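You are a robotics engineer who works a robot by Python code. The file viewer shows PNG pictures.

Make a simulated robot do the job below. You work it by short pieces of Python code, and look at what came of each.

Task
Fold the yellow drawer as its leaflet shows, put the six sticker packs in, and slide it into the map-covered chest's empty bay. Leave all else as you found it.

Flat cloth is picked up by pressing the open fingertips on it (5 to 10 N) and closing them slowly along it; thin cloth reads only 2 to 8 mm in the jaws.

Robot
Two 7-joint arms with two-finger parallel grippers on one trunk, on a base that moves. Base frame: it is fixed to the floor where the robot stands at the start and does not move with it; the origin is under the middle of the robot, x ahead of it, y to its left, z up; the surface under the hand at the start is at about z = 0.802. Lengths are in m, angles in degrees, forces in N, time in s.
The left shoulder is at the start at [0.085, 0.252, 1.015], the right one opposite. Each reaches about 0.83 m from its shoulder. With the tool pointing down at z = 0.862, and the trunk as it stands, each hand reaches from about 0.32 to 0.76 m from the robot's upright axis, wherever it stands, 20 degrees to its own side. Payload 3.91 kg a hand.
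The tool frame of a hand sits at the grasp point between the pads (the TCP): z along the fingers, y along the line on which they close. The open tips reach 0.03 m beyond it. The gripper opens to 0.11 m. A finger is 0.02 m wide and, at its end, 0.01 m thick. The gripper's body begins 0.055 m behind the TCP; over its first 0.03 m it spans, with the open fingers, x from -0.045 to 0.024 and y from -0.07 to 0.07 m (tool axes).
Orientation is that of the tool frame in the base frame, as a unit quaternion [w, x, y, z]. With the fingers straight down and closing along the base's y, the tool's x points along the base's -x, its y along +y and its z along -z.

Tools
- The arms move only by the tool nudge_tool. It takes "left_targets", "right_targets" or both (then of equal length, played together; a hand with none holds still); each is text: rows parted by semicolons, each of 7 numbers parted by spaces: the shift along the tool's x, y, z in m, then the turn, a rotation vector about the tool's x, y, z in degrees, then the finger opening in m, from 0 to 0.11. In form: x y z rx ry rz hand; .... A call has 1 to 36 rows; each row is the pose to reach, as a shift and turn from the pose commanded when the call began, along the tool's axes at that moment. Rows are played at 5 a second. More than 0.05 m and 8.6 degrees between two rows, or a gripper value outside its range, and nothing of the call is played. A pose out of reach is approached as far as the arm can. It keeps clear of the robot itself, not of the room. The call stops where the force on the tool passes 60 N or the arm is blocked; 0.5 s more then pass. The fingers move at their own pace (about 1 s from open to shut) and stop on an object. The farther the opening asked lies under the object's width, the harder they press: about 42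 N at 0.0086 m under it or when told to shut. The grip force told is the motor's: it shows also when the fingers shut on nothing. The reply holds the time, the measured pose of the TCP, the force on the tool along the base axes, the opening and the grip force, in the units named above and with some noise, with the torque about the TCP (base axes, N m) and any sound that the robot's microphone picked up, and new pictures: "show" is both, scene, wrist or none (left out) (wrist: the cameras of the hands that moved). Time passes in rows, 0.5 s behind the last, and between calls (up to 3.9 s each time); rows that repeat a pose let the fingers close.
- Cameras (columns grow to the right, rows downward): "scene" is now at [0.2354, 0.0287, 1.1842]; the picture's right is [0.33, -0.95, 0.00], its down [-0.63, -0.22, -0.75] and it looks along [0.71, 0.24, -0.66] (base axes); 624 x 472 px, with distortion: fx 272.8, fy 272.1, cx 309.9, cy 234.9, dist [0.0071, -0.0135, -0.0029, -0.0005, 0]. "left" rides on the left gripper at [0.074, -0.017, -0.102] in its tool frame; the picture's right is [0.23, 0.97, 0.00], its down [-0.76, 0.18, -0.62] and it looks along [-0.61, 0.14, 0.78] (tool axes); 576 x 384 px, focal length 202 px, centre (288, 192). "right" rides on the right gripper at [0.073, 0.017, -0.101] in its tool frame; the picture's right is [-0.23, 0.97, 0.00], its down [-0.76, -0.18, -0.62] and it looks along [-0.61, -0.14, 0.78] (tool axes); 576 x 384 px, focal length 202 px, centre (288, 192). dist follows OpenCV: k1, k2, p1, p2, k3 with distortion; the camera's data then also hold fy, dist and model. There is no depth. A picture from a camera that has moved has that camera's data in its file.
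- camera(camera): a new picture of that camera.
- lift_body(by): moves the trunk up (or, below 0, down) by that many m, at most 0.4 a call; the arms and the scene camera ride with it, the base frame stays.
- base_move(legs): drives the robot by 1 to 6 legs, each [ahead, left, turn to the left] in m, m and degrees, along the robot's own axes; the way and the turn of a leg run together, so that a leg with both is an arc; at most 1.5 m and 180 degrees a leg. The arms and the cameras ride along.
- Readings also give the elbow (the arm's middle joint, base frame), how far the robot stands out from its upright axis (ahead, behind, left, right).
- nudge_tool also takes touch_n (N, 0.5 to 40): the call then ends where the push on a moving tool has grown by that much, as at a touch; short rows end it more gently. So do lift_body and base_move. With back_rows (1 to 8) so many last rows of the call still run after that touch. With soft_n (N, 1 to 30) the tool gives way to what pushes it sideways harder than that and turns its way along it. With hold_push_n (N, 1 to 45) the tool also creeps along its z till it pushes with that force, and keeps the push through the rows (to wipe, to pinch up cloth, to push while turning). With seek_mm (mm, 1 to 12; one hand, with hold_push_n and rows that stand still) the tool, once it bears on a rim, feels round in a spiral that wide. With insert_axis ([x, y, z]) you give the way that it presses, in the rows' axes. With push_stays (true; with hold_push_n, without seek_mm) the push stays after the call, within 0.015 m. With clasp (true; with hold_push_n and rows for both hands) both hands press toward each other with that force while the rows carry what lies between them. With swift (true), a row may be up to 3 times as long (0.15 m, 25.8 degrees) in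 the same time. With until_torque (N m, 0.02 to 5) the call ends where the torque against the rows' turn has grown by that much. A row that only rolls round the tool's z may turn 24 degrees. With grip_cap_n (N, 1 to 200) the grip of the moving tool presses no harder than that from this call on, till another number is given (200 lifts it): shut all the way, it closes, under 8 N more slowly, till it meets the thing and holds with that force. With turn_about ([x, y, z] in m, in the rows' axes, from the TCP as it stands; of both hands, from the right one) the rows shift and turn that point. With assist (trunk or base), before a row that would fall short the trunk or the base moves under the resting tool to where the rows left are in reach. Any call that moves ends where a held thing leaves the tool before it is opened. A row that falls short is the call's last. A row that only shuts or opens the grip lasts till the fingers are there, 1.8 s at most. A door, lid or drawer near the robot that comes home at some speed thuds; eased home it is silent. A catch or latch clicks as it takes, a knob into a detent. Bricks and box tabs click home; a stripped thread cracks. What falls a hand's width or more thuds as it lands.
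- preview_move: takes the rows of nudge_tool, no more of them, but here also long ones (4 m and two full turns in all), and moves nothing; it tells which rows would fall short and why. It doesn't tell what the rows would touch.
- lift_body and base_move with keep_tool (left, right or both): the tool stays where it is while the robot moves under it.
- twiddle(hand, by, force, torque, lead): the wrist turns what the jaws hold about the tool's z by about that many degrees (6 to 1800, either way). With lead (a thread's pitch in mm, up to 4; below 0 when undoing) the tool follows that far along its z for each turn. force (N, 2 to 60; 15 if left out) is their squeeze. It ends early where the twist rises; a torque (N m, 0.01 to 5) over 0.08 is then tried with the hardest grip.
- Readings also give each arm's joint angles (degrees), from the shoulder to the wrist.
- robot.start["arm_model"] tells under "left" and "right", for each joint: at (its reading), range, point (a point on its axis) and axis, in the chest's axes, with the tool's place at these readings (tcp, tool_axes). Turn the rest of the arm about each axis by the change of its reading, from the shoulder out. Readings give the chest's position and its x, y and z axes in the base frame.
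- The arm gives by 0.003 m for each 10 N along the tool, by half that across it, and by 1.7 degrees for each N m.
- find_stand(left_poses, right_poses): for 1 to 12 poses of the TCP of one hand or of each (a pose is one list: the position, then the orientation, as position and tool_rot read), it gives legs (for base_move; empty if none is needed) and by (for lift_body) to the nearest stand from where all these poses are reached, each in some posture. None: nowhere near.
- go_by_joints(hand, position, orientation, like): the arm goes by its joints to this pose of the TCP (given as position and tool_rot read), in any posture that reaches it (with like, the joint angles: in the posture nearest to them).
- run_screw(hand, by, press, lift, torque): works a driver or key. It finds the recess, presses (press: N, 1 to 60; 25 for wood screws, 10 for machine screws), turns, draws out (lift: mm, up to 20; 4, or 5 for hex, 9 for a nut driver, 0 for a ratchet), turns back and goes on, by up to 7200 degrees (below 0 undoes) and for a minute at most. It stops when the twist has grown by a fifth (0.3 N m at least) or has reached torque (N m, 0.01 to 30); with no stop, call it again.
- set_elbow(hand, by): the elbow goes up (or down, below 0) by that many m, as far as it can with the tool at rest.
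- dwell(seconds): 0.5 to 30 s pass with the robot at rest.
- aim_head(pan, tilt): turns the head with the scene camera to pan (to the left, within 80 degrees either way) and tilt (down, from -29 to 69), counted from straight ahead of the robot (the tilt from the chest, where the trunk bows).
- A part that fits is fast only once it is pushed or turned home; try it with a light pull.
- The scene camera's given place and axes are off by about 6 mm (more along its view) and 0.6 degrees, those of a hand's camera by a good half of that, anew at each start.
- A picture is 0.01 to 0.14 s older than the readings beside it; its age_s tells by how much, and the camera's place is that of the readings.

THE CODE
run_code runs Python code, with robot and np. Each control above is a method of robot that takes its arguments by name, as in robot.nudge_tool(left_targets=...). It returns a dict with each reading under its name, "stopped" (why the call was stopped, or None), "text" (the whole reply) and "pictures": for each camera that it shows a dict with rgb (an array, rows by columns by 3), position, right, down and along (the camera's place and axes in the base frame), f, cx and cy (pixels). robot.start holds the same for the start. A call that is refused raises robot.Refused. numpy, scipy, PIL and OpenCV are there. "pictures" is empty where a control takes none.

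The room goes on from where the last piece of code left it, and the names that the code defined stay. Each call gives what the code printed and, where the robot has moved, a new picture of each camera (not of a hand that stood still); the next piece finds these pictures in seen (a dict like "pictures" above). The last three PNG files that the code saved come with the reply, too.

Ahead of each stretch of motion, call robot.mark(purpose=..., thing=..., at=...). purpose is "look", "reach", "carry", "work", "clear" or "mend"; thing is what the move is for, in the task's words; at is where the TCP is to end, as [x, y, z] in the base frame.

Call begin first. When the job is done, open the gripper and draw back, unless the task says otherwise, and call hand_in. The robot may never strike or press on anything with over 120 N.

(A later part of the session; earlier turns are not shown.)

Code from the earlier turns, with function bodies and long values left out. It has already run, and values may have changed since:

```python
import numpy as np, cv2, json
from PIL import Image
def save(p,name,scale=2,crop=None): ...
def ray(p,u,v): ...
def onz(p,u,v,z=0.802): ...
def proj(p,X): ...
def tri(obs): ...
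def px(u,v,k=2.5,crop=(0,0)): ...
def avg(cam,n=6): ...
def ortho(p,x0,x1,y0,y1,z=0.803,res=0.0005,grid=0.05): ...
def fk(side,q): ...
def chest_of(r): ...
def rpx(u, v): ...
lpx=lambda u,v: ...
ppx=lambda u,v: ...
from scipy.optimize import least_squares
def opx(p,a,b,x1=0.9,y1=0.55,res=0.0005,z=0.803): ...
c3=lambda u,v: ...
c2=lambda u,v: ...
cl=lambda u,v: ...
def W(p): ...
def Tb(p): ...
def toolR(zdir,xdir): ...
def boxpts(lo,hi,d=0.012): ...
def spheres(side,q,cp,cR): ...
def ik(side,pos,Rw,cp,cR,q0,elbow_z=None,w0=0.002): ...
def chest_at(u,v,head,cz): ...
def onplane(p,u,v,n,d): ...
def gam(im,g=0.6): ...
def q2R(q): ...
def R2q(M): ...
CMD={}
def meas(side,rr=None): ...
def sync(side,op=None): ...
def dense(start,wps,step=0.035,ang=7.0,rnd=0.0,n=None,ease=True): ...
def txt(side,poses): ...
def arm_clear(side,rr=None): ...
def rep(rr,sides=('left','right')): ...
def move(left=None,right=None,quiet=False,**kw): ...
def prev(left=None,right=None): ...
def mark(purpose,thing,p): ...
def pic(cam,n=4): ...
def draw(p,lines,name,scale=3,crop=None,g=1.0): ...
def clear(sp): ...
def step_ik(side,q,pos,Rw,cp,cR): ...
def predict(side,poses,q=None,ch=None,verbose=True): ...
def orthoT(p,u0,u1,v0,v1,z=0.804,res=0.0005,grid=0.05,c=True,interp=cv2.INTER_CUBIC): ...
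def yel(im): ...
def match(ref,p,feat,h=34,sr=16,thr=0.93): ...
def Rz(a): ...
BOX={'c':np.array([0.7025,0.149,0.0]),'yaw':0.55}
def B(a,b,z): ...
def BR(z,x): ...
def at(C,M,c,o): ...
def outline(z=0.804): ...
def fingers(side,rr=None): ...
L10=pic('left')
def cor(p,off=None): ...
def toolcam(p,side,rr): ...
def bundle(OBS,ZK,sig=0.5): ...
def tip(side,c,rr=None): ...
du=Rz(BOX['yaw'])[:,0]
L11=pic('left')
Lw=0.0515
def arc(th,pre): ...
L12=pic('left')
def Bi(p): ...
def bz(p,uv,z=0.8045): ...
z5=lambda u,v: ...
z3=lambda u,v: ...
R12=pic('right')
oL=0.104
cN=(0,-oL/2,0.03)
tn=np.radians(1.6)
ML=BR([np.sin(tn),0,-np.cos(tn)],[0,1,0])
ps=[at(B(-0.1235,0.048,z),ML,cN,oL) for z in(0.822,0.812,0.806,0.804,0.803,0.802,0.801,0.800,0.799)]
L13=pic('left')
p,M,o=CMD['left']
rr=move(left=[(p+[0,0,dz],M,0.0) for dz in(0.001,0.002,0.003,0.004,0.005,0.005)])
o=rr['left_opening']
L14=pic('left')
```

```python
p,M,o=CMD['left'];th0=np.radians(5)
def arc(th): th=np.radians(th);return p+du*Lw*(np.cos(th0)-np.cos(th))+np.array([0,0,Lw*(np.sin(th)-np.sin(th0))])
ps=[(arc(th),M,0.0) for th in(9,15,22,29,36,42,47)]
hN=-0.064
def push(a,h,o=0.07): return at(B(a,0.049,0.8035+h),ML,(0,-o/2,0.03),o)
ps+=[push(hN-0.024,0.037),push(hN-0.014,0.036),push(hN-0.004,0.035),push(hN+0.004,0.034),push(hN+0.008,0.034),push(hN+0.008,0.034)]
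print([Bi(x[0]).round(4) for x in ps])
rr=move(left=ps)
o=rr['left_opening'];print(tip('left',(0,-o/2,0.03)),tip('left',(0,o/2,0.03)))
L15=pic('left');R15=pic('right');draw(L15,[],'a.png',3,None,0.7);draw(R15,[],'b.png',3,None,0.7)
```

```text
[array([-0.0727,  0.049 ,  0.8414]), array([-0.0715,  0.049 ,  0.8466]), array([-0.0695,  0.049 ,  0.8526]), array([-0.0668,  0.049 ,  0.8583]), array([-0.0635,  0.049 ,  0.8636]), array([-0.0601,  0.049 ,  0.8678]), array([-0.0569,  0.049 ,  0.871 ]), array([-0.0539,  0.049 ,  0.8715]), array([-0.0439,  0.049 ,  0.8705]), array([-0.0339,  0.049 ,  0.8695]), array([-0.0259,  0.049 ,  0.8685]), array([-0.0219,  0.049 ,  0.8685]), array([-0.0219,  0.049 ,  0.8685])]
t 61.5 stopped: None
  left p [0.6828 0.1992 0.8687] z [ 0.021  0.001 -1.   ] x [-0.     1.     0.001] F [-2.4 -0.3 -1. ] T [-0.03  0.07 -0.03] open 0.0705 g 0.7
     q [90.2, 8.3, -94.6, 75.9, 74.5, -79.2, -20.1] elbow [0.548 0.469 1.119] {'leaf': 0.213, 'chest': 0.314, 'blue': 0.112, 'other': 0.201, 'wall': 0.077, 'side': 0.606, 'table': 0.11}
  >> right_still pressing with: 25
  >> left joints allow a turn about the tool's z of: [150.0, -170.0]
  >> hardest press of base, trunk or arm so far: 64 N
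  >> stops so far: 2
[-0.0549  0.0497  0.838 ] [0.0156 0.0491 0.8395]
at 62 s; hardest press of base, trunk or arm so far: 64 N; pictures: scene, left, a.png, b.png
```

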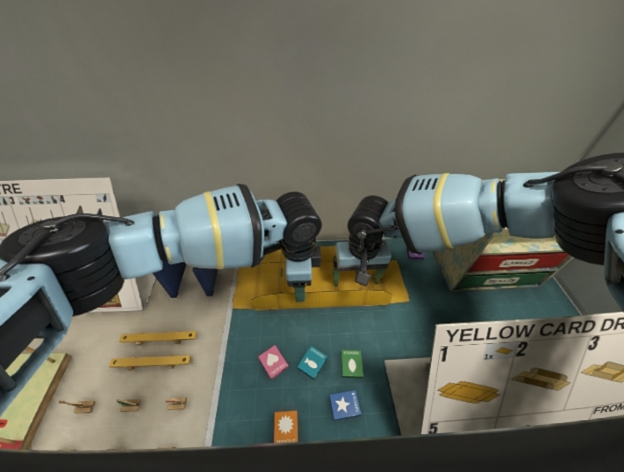

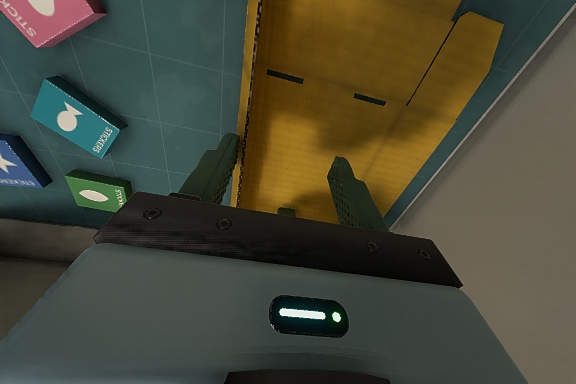

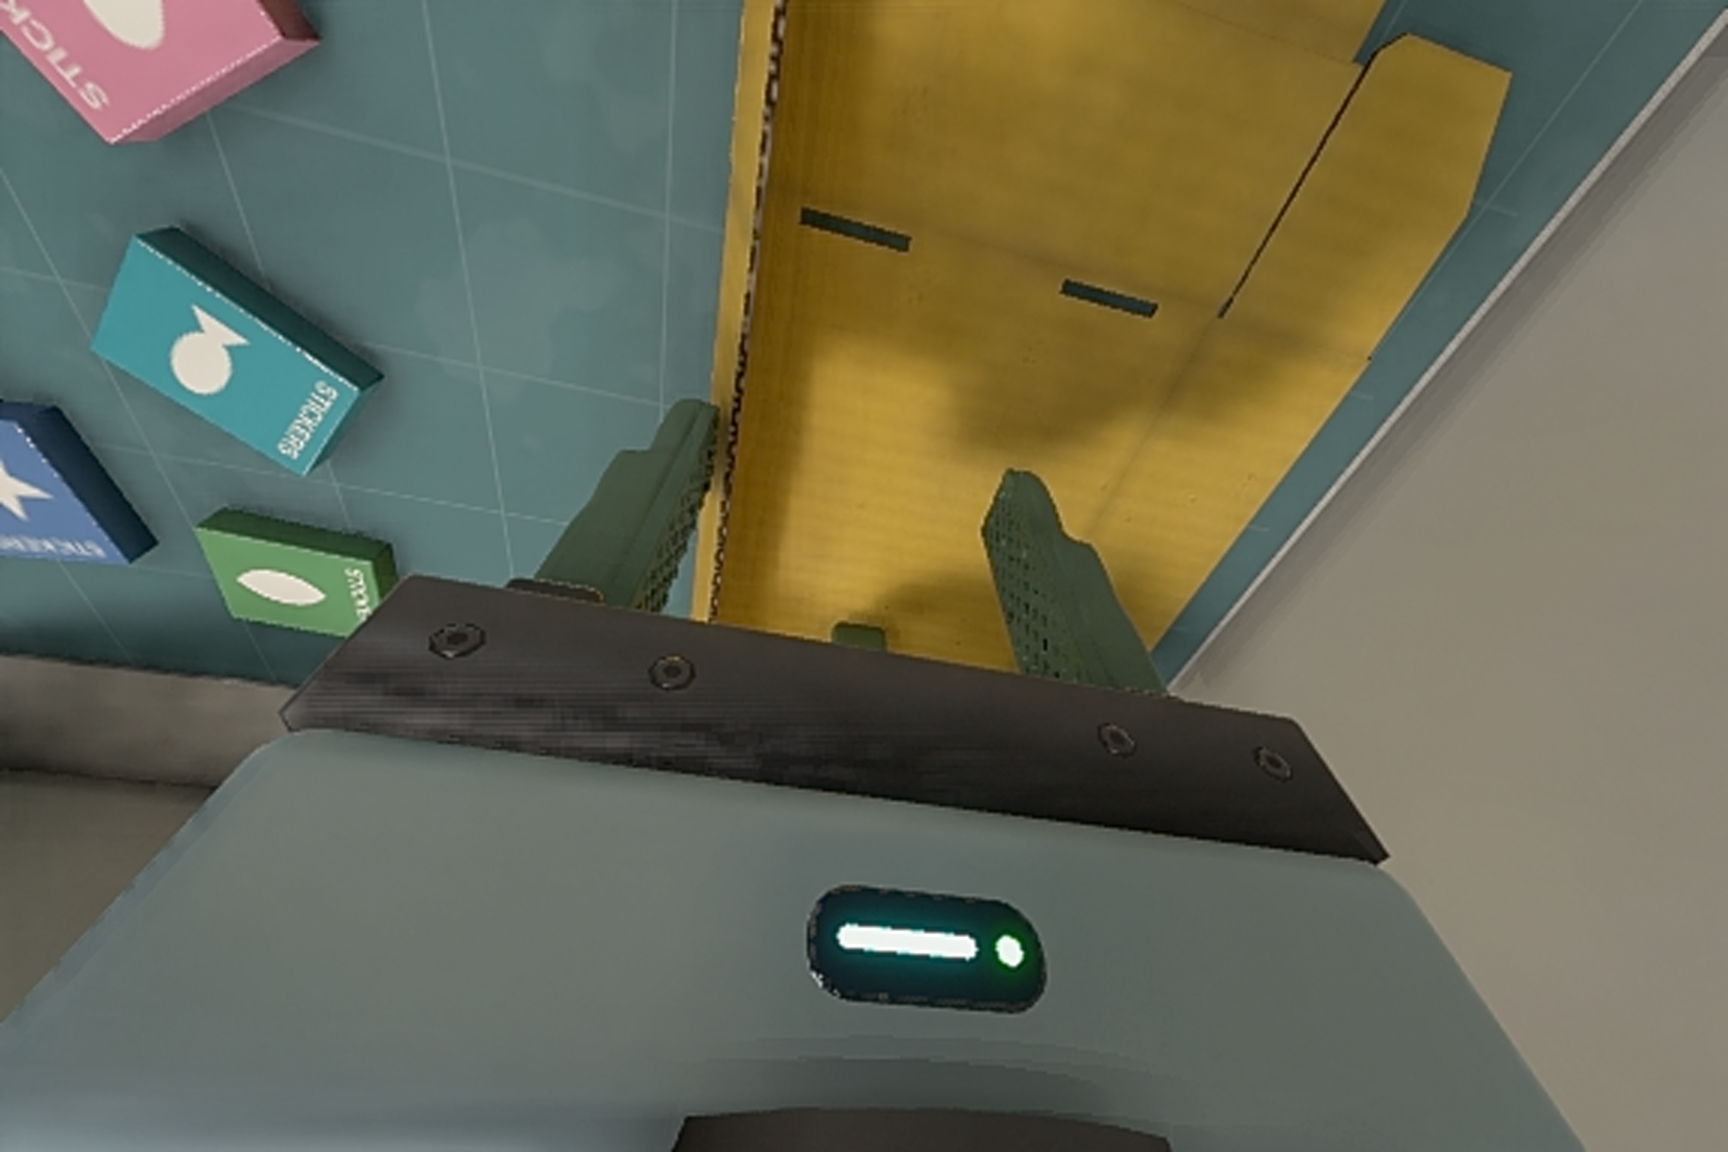

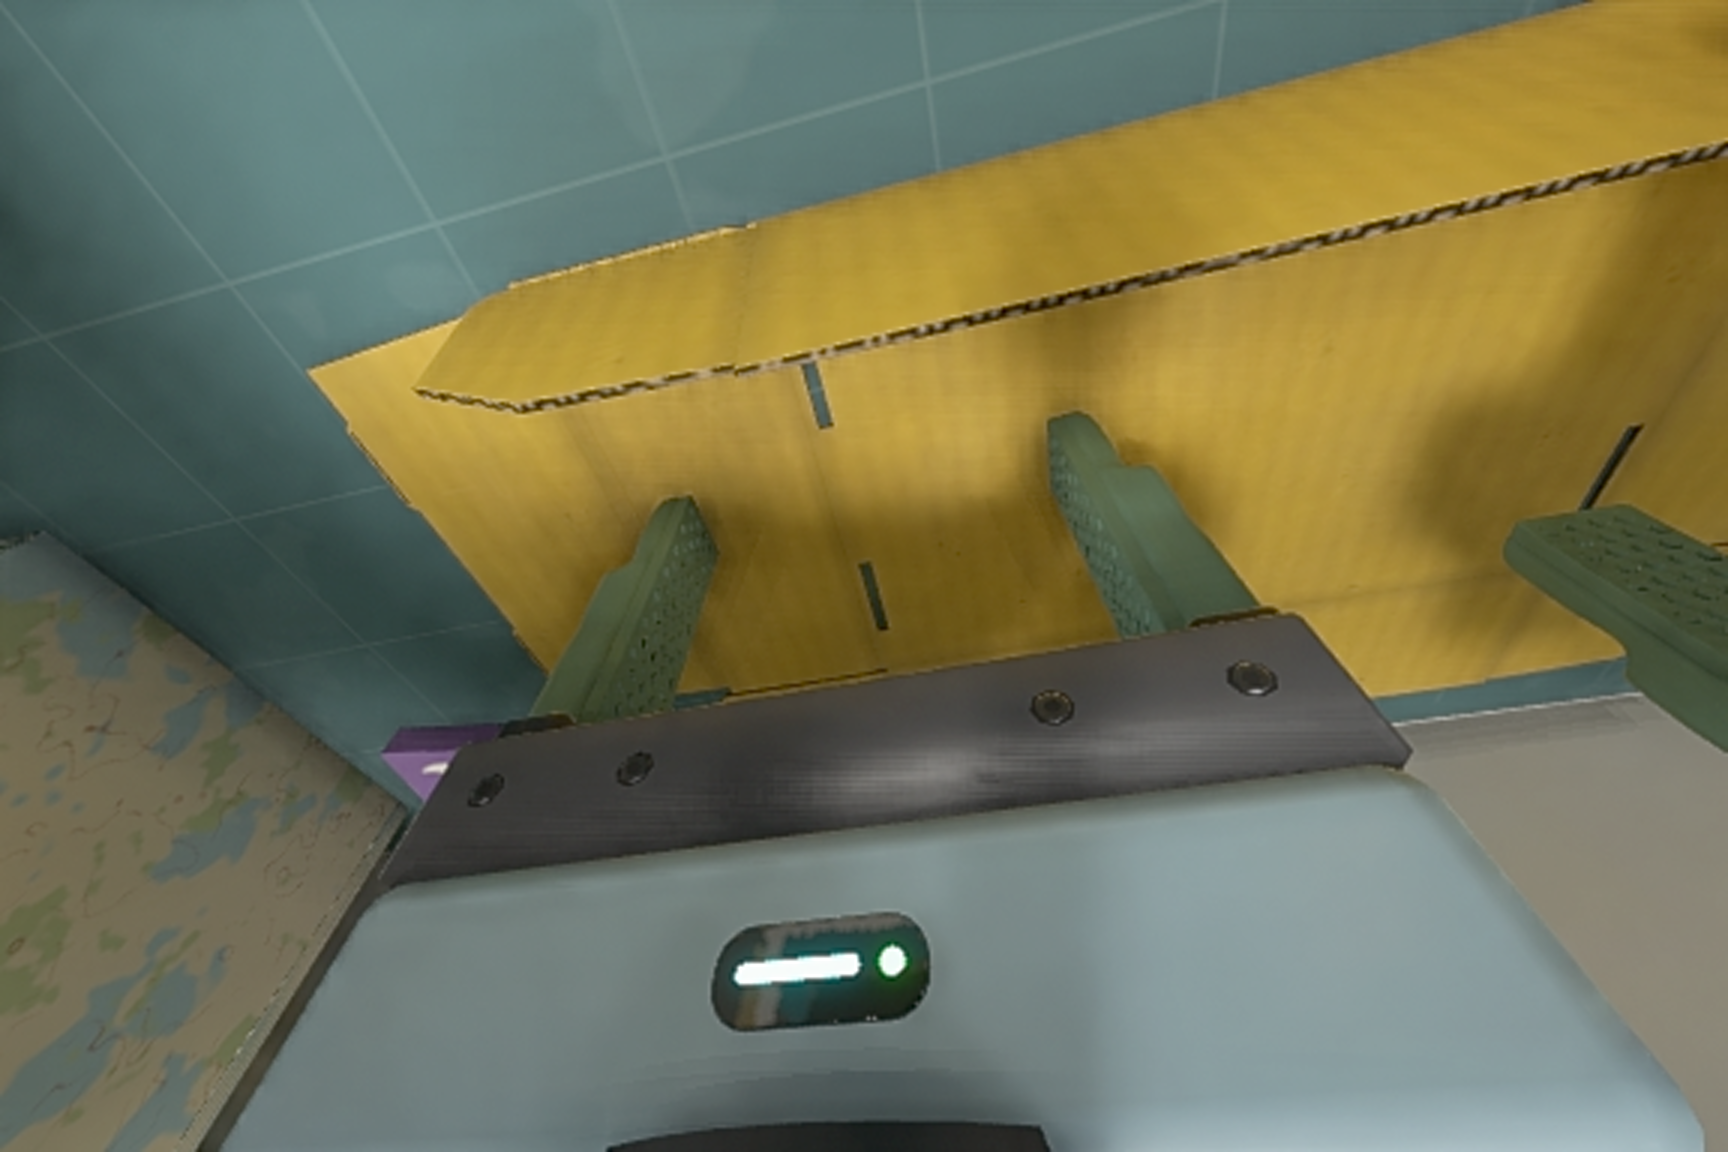

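```python
Z0=0.8038  # mid plane of the card
HA,HW,EB,HB,HO,BRG,HI=0.0675,0.051,0.0988,0.1007,0.0523,0.0042,0.0513
ANG={'N':0,'F':0,'NL':0,'NR':0,'FL':0,'FR':0,'L':0,'R':0,'Lb':0,'Rb':0,'Li':0,'Ri':0}
def wallpt(w,b,h,A=None):
    A=A or ANG;sa=-1 if w=='N' else 1;t=np.radians(A[w]);return np.array([sa*(HA+h*np.cos(t)),b,Z0+h*np.sin(t)])
def earpt(e,l,h,A=None):
    A=A or ANG;w=e[0];sa=-1 if w=='N' else 1;sb=1 if e[1]=='L' else -1;t=np.radians(A[w]);f=np.radians(A[e])
    nin=np.array([-sa*np.sin(t),0,np.cos(t)])
    return wallpt(w,sb*EB,h,A)+l*(np.array([0,sb,0])*np.cos(f)+nin*np.sin(f))
def endpt(e,a,l,A=None):
    A=A or ANG;sb=1 if e=='L' else -1;p=np.array([a,sb*HB,Z0]);t=0
    for k_,ln in((e,HO),(e+'b',BRG),(e+'i',1)):
        t+=np.radians(A[k_]);d=min(l,ln);p=p+d*np.array([0,sb*np.cos(t),np.sin(t)]);l-=d
    return p
def model(A=None):
    L=[[np.array([a,b,Z0]) for a,b in[(HA,HB),(HA,-HB),(-HA,-HB),(-HA,HB),(HA,HB)]]]
    for sa in(1,-1):
        for sb in(1,-1): L.append([np.array([sa*a,sb*0.0967,Z0+.0007]) for a in(0.021,0.049)])
    for w in'NF':
        L.append([wallpt(w,b,h,A) for b,h in[(EB,0),(EB,HW),(-EB,HW),(-EB,0)]])
        for e in'LR': L.append([earpt(w+e,l,h,A) for l,h in[(0,0.0495),(0.037,0.047),(0.062,0.034),(0.062,0.004),(0.058,0.001),(0,0.001)]])
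    T=HO+BRG+HI
    for e in'LR':
        L.append([endpt(e,a,l,A) for a,l in[(.067,0),(.067,HO),(.0645,HO+BRG),(.0615,T),(-.0615,T),(-.0645,HO+BRG),(-.067,HO),(-.067,0)]])
        L.append([endpt(e,a,HO,A) for a in(.067,-.067)])
    return [[B(*p) for p in ln] for ln in L]
def fit(obs,free,lines=()):
    "obs: (pic,uv,fn) point; lines: (pic,uv,fn1,fn2) pixel on a line"
    def setx(x):
        for k_,v in zip(free,x):
            if k_=='u': BOX['c'][0]=v/1000
            elif k_=='v': BOX['c'][1]=v/1000
            elif k_=='yaw': BOX['yaw']=v
            else: ANG[k_]=v
    x0=[BOX['c'][0]*1000 if k_=='u' else BOX['c'][1]*1000 if k_=='v' else BOX['yaw'] if k_=='yaw' else ANG[k_] for k_ in free]
    C={id(o[0]):cor(o[0]) for o in list(obs)+list(lines)}
    def f(x):
        setx(x);r_=[proj(C[id(p)],W(B(*fn())))[0]-uv for p,uv,fn in obs]
        for p,uv,f1,f2 in lines:
            A_,B_=W(B(*f1())),W(B(*f2()));o,d=ray(C[id(p)],*uv);n_=np.cross(A_-o,B_-o);r_.append([d@n_/np.linalg.norm(n_)*p['f']])
        return np.concatenate(r_)
    so=least_squares(f,x0,diff_step=1e-4,x_scale=1.0) if min(map(abs,x0))>1e-3 else least_squares(f,x0);setx(so.x);print(dict(zip(free,so.x.round(1).tolist())),'res',so.fun.round(1))
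slot=lambda sa,sb,a=0.035:(lambda:np.array([sa*a,sb*0.0967,Z0+.0005]))
ANG['N']=105
fit([(L15,z3(855,229),slot(-1,1)),(L15,z3(1108,298),slot(1,1)),(R15,z3(874,596),slot(1,-1)),(R15,z3(826,427),slot(-1,-1,0.021))],['u','v','yaw'])
fit([(R15,z3(737,374),lambda:wallpt('N',-EB,HW))],['N'],[(L15,z3(*uv),lambda:wallpt('N',EB,HW),lambda:wallpt('N',-EB,HW)) for uv in[(757,250),(716,600)]]+[(R15,z3(1700,155),lambda:wallpt('N',EB,HW),lambda:wallpt('N',-EB,HW))])
draw(L15,model(),'a.png',2.5,None,0.7);draw(R15,model(),'b.png',2.5,None,0.7)
```

```text
{'u': 705.8, 'v': 149.6, 'yaw': -0.4} res [ 0.5 -1.3 -0.2 -0.9 -1.3  0.5 -1.1  0.5]
{'N': 105.2} res [-1.1 -0.2  0.7 -0.6  0.7]
at 62 s; hardest press of base, trunk or arm so far: 64 N; pictures: a.png, b.png
```

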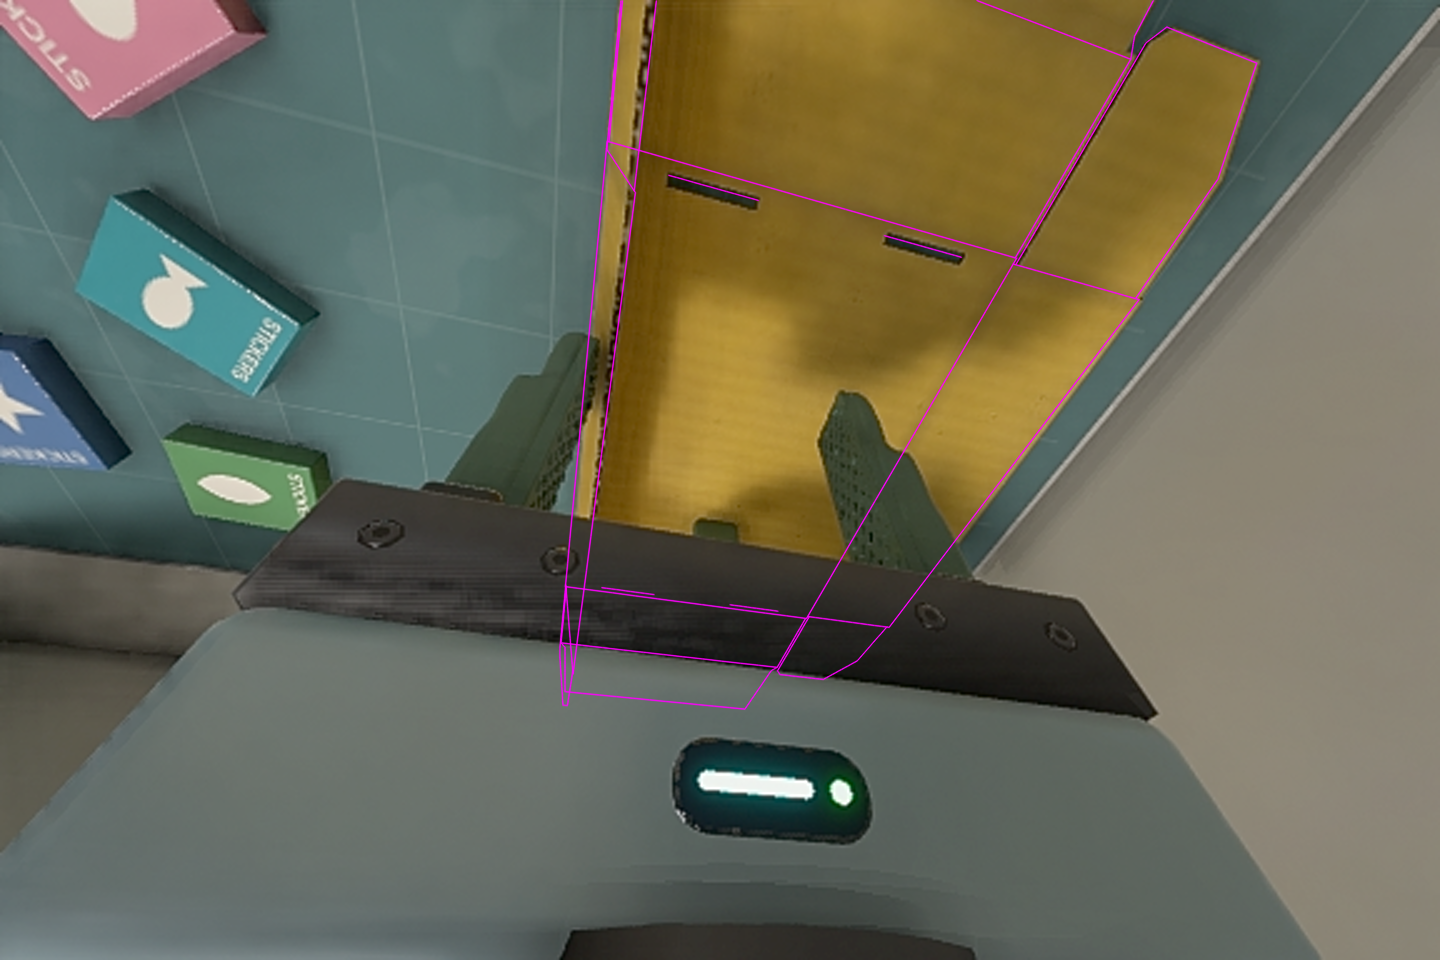

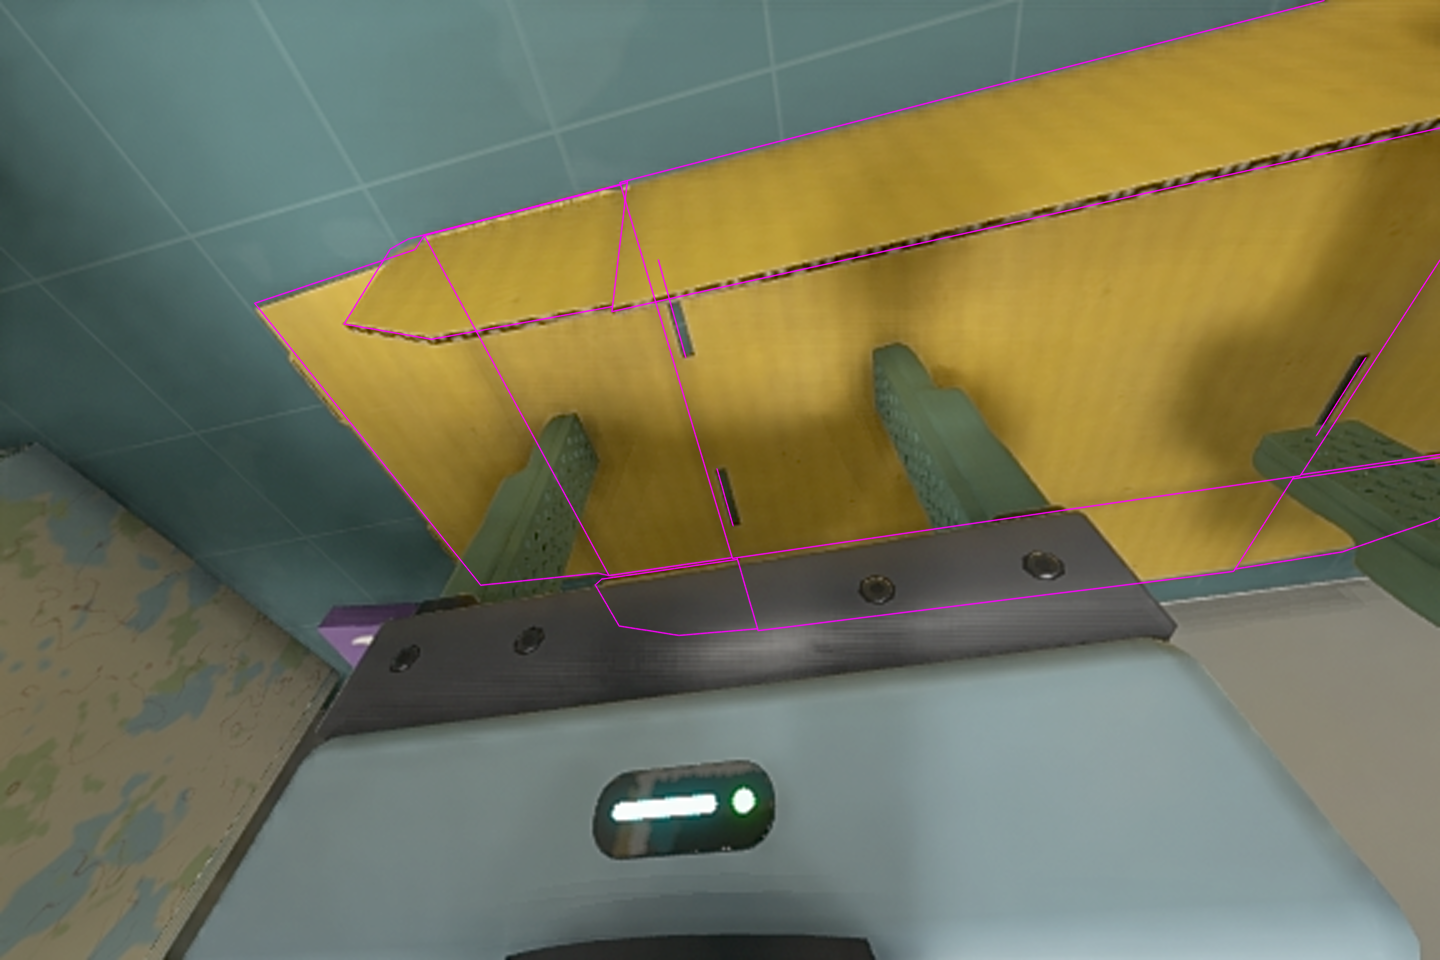

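```python
ML=BR([np.sin(tn),0,-np.cos(tn)],[0,1,0])
def push(a,h,o=0.07,b=0.049): return at(B(a,b,Z0+h),ML,(0,-o/2,0.03),o)
rr=move(left=[push(a,0.034) for a in(-0.066,-0.075,-0.083,-0.087)],grip_cap_n=200)
o=rr['left_opening'];print(tip('left',(0,-o/2,0.03)))
L16=pic('left');R16=pic('right');ANG['N']=85;draw(L16,model(),'a.png',2.5,None,0.7);draw(R16,model(),'b.png',2.5,None,0.7)
```

```text
t 62.6 stopped: None
  left p [0.6556 0.1999 0.8688] z [ 0.025 -0.001 -1.   ] x [ 0.011  1.    -0.001] F [-0.3 -0.2  0.5] T [-0.03  0.    0.01] open 0.0705 g 0.3
     q [90.4, 10.4, -96.2, 83.2, 73.6, -79.0, -15.3] elbow [0.544 0.484 1.124] {'leaf': 0.193, 'chest': 0.315, 'blue': 0.116, 'other': 0.199, 'wall': 0.104, 'side': 0.606, 'table': 0.111}
  >> right_still pressing with: 25
  >> left joints allow a turn about the tool's z of: [160.0, -220.0]
  >> hardest press of base, trunk or arm so far: 64 N
  >> stops so far: 2
[-0.085   0.0499  0.8379]
at 63 s; hardest press of base, trunk or arm so far: 64 N; pictures: scene, left, a.png, b.png
```

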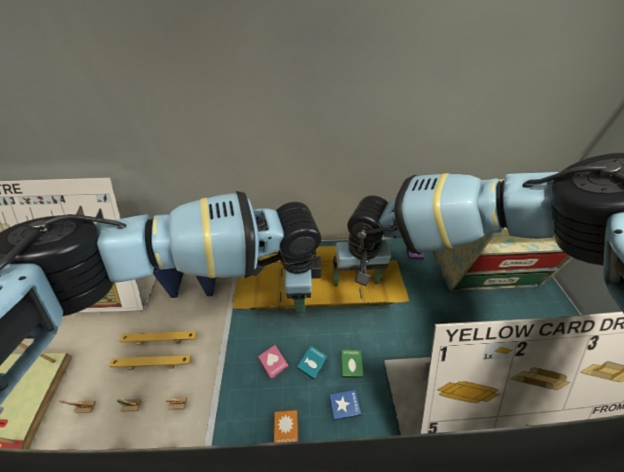

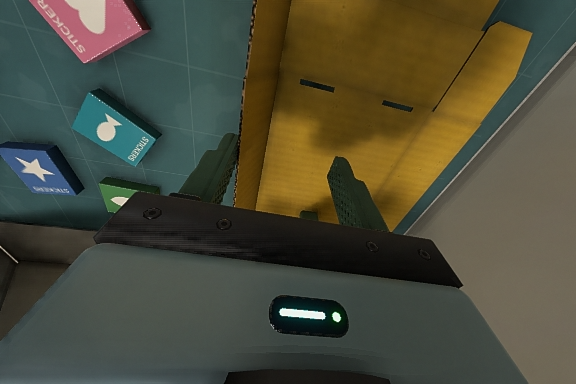

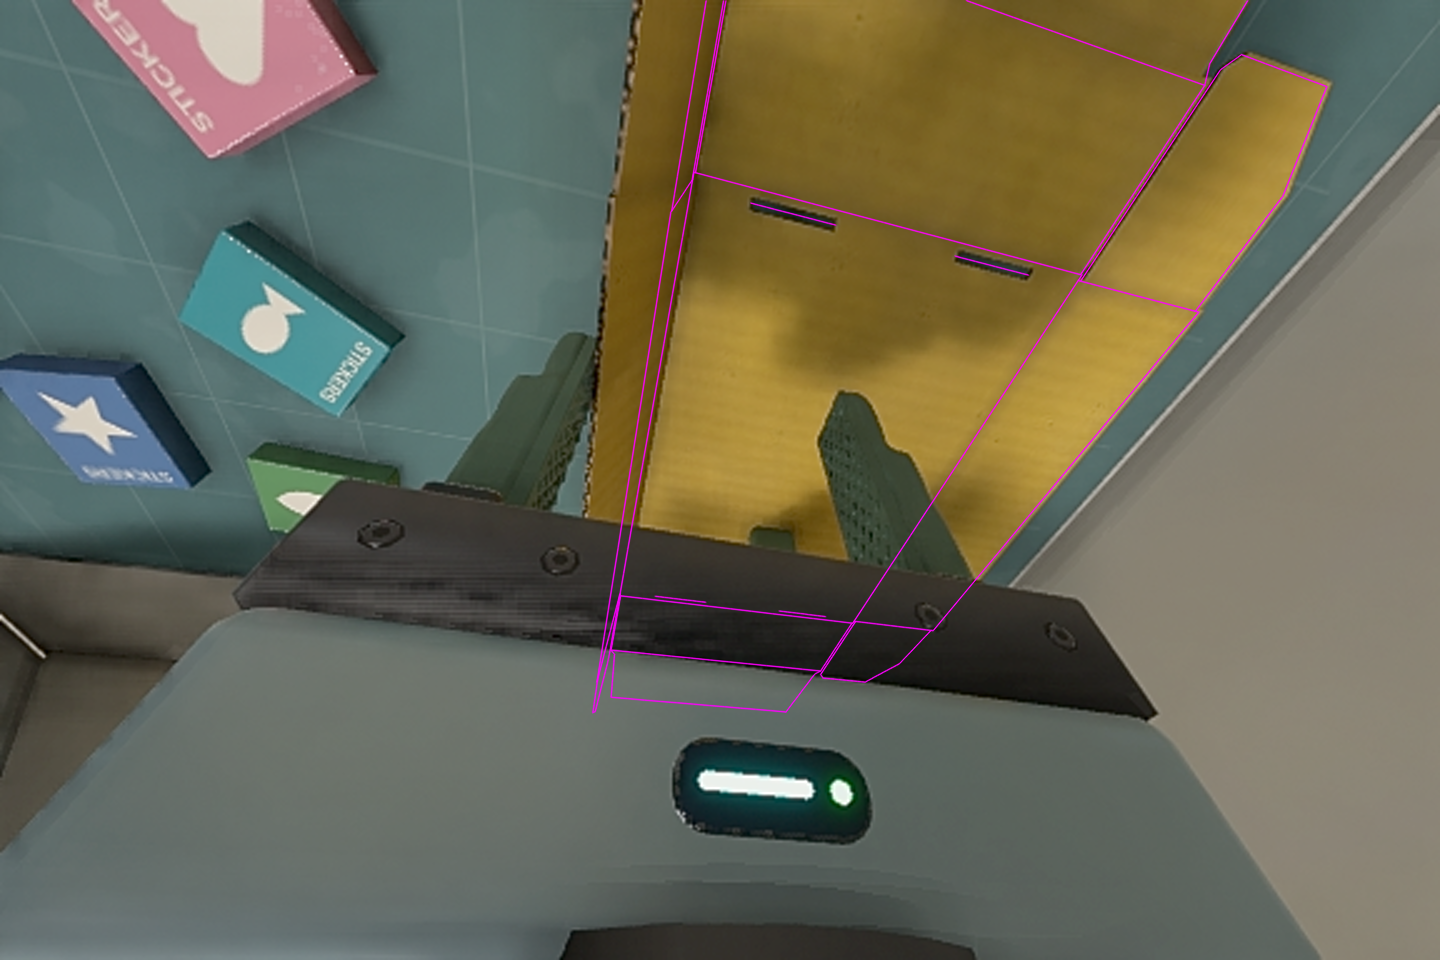

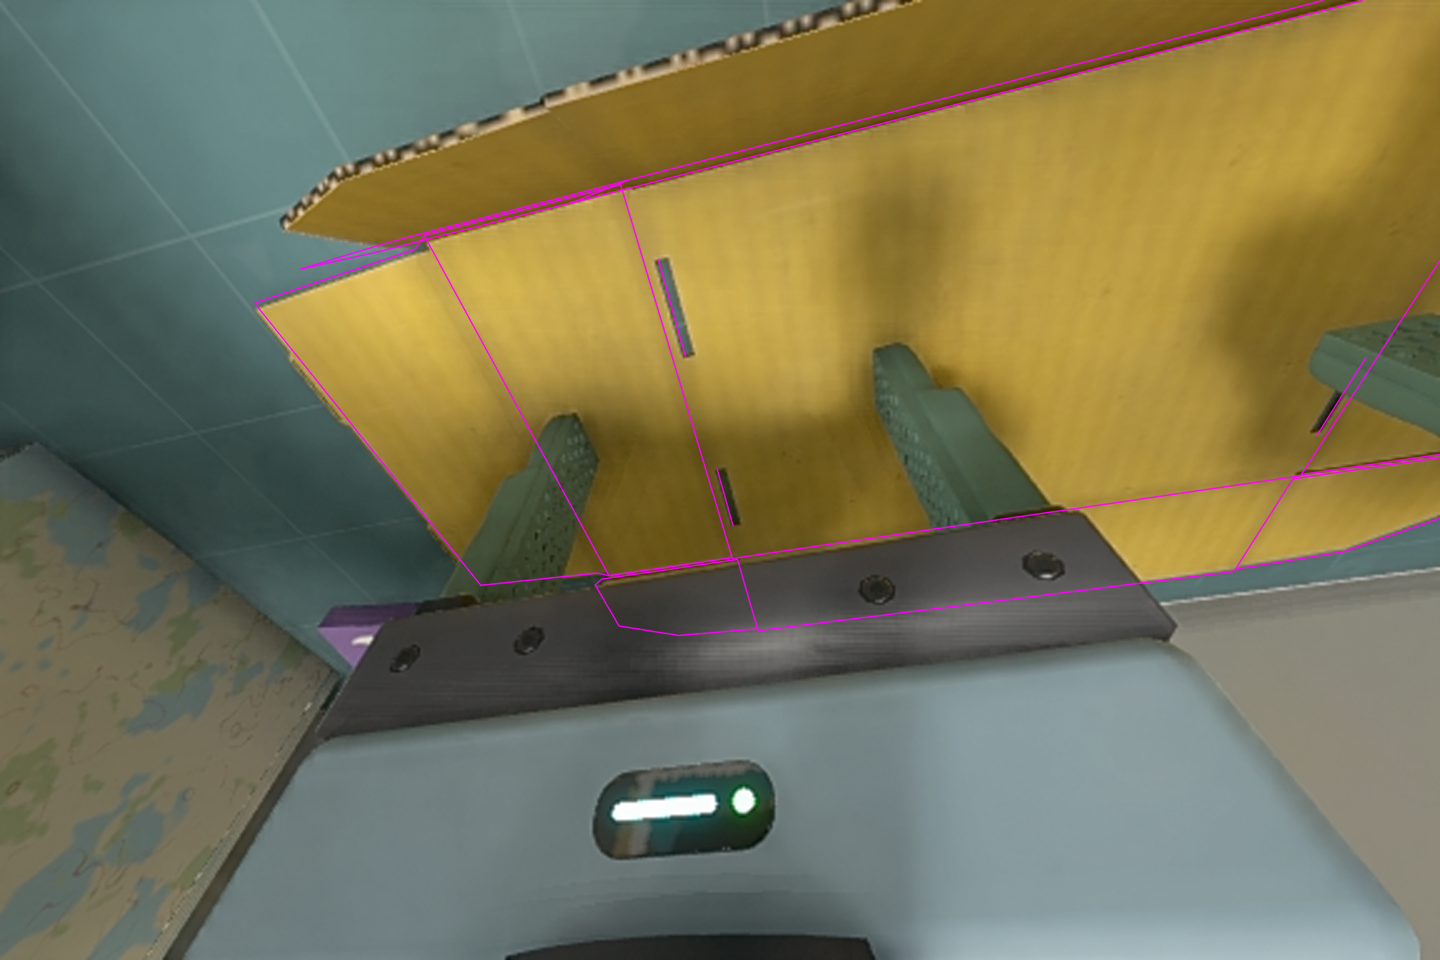

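```python
topN=(lambda:wallpt('N',EB,HW),lambda:wallpt('N',-EB,HW))
fit([(R16,px(546,101),lambda:wallpt('N',-EB,HW))],['N'],[(L16,px(*uv),*topN) for uv in[(609,230),(587,500)]]+[(R16,px(880,6),*topN)])
rr=move(left=[push(a,0.032) for a in(-0.094,-0.101,-0.104)])
o=rr['left_opening'];print(tip('left',(0,-o/2,0.03)))
L17=pic('left');R17=pic('right');ANG['N']=60;draw(L17,model(),'a.png',2.5,None,0.7);draw(R17,model(),'b.png',2.5,None,0.7)
```

```text
{'N': 70.6} res [-2.7  0.7  0.7 -0.5 -0.3]
t 63.5 stopped: None
  left p [0.6388 0.1991 0.8675] z [ 0.025 -0.001 -1.   ] x [ 0.014  1.    -0.001] F [-0.1  0.   0.7] T [-0.04  0.    0.  ] open 0.0704 g 0.1
     q [89.8, 11.3, -96.6, 87.2, 72.4, -79.4, -12.1] elbow [0.546 0.49  1.12 ] {'leaf': 0.18, 'chest': 0.314, 'blue': 0.122, 'other': 0.198, 'wall': 0.122, 'side': 0.606, 'table': 0.108}
  >> right_still pressing with: 25
  >> left joints allow a turn about the tool's z of: [160.0, -220.0]
  >> hardest press of base, trunk or arm so far: 64 N
  >> stops so far: 2
[-0.1018  0.0491  0.8366]
at 64 s; hardest press of base, trunk or arm so far: 64 N; pictures: scene, left, a.png, b.png
```

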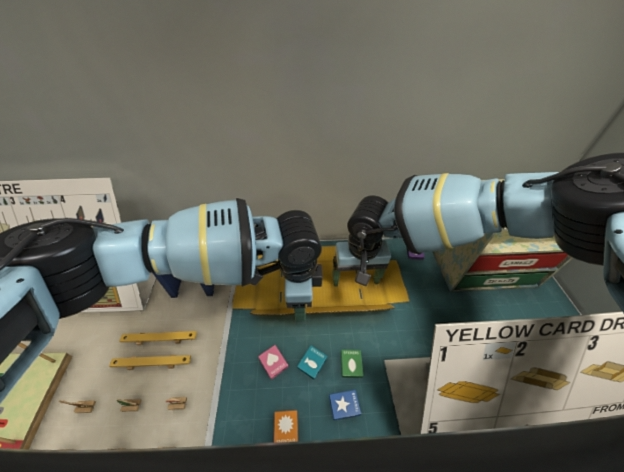

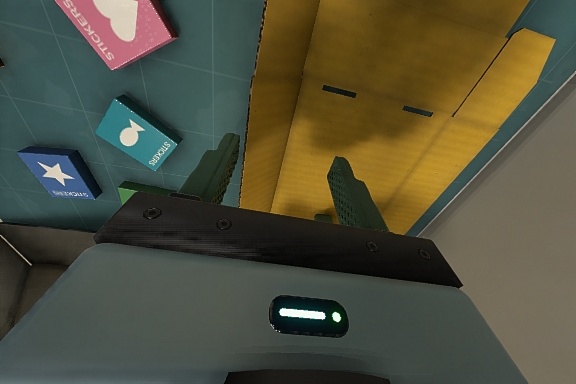

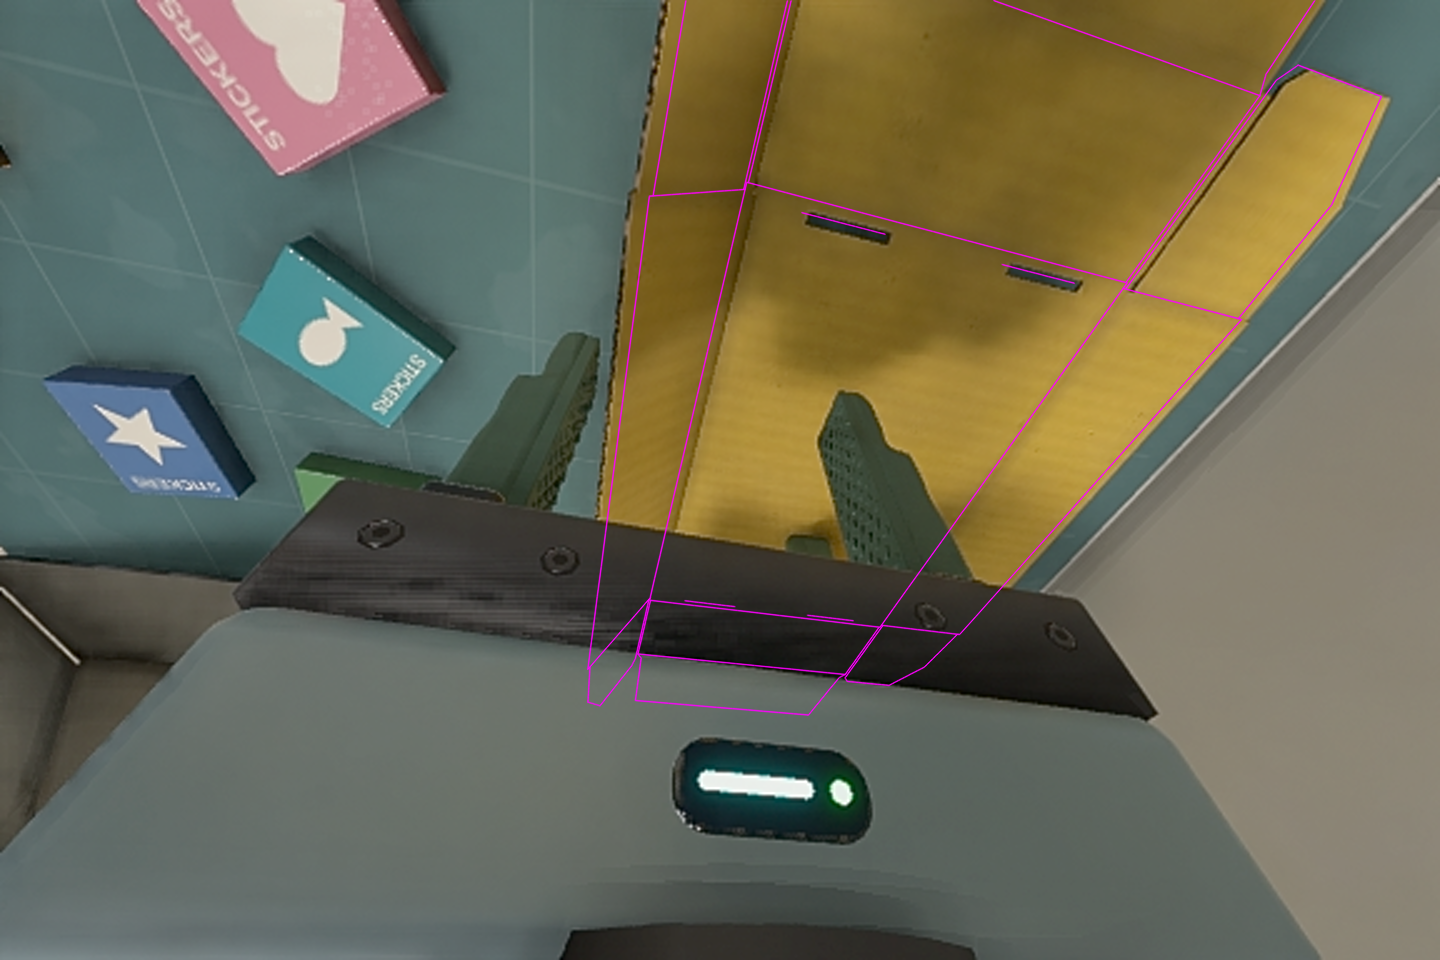

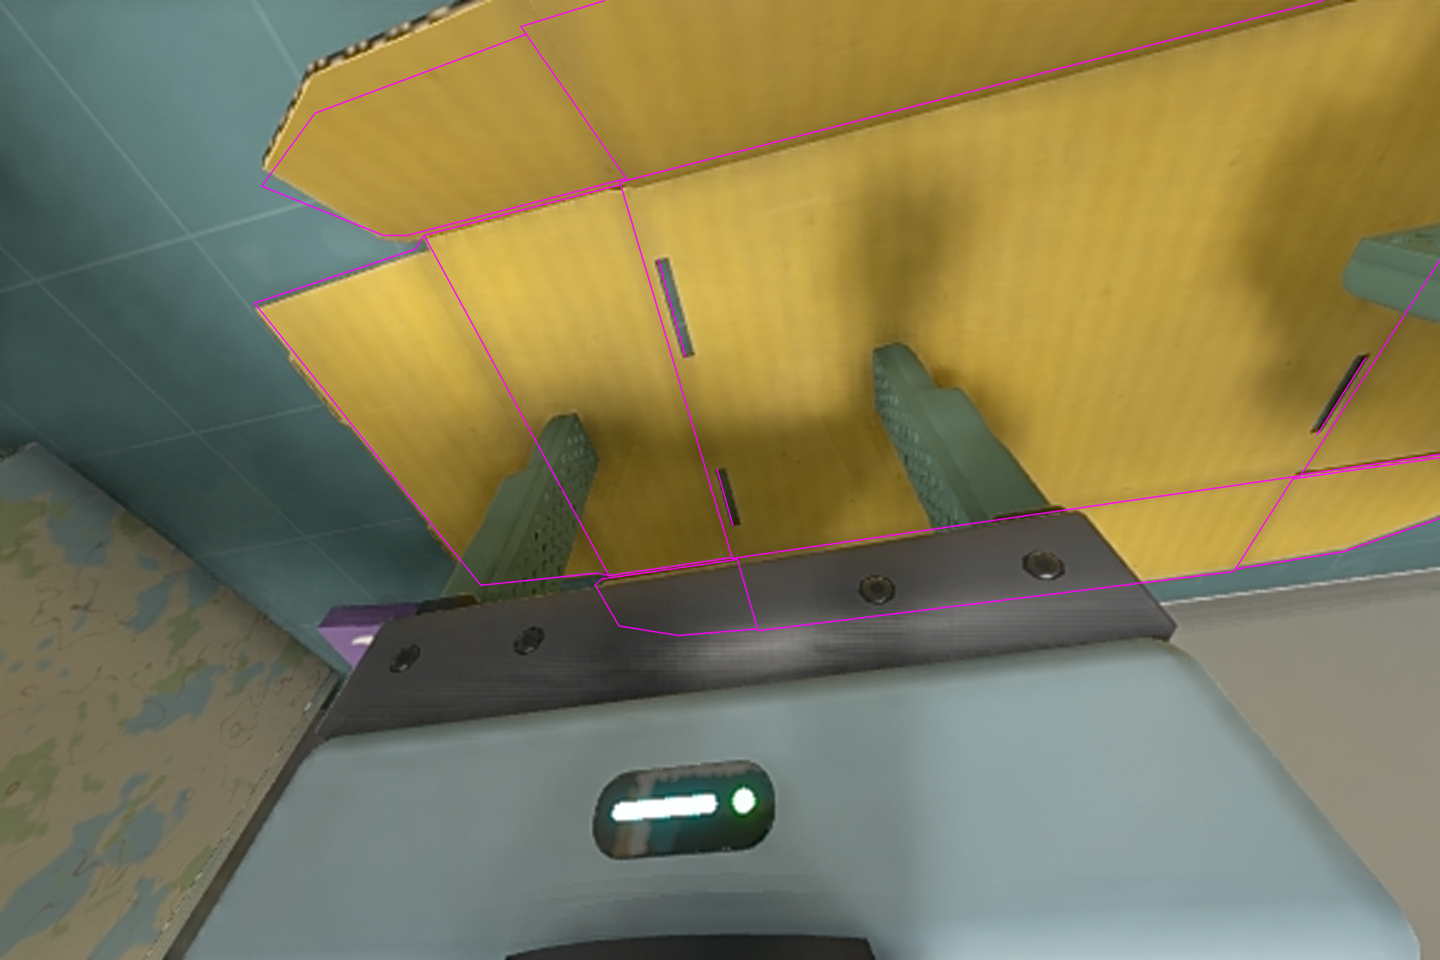

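```python
fit([(R17,px(310,72),lambda:earpt('NR',0.037,0.047)),(L17,px(632,192),lambda:wallpt('N',EB,HW))],['N'],[(L17,px(*uv),*topN) for uv in[(600,500)]])
def wpush(w,th,rad,o,M,b=0.049):
    sa=-1 if w=='N' else 1;t=np.radians(th);a=sa*(HA+rad*np.cos(t)+0.0005*np.sin(t));h=rad*np.sin(t)-0.0005*np.cos(t)
    return at(B(a,b,Z0+h),M,(0,sa*o/2,0.03),o)
mark('work','over-fold the near long wall so that it stays up',wpush('N',142,0.038,0.07,ML)[0])
ps=[wpush('N',th,0.038,0.07,ML) for th in(55,75,95,112,126,136,142,142)]
rr=move(left=ps)
L18=pic('left');R18=pic('right');o=rr['left_opening'];print(tip('left',(0,-o/2,0.03)))
ANG['N']=142;draw(R18,model(),'a.png',2.5,None,0.7)
ps=[wpush('N',th,0.038,0.07,ML) for th in(130,112,95,80,68,64)]
rr=move(left=ps)
L19=pic('left');R19=pic('right');ANG['N']=88;draw(L19,model(),'b.png',2.5,None,0.7);draw(R19,model(),'c.png',2.5,None,0.7)
```

```text
{'N': 53.5} res [-1.6  2.  -1.3 -1.7 -1.8]
t 65.4 stopped: None
  left p [0.7034 0.1995 0.8611] z [ 0.023 -0.001 -1.   ] x [ 0.011  1.    -0.001] F [-1.  -0.5  2.3] T [ 0.    0.15 -0.01] open 0.0705 g 0.2
     q [89.5, 6.2, -94.3, 68.9, 75.0, -77.9, -25.6] elbow [0.547 0.461 1.117] {'leaf': 0.23, 'chest': 0.314, 'blue': 0.107, 'other': 0.206, 'wall': 0.056, 'side': 0.606, 'table': 0.102}
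  >> right_still pressing with: 25
  >> left joints allow a turn about the tool's z of: [140.0, -160.0]
  >> hardest press of base, trunk or arm so far: 64 N
  >> stops so far: 2
[-0.0374  0.05    0.8303]
t 66.9 stopped: None
  left p [0.6576 0.2    0.8704] z [ 0.028 -0.001 -1.   ] x [ 0.012  1.    -0.001] F [ 0.5 -0.1  0.2] T [-0.   -0.01 -0.01] open 0.0704 g 0.6
     q [90.4, 10.4, -95.9, 83.0, 73.6, -79.2, -15.6] elbow [0.549 0.485 1.118] {'leaf': 0.194, 'chest': 0.315, 'blue': 0.116, 'other': 0.199, 'wall': 0.103, 'side': 0.607, 'table': 0.111}
  >> right_still pressing with: 25
  >> left joints allow a turn about the tool's z of: [150.0, -220.0]
  >> hardest press of base, trunk or arm so far: 64 N
  >> stops so far: 2
at 67 s; hardest press of base, trunk or arm so far: 64 N; pictures: scene, left, a.png, b.png, c.png
```

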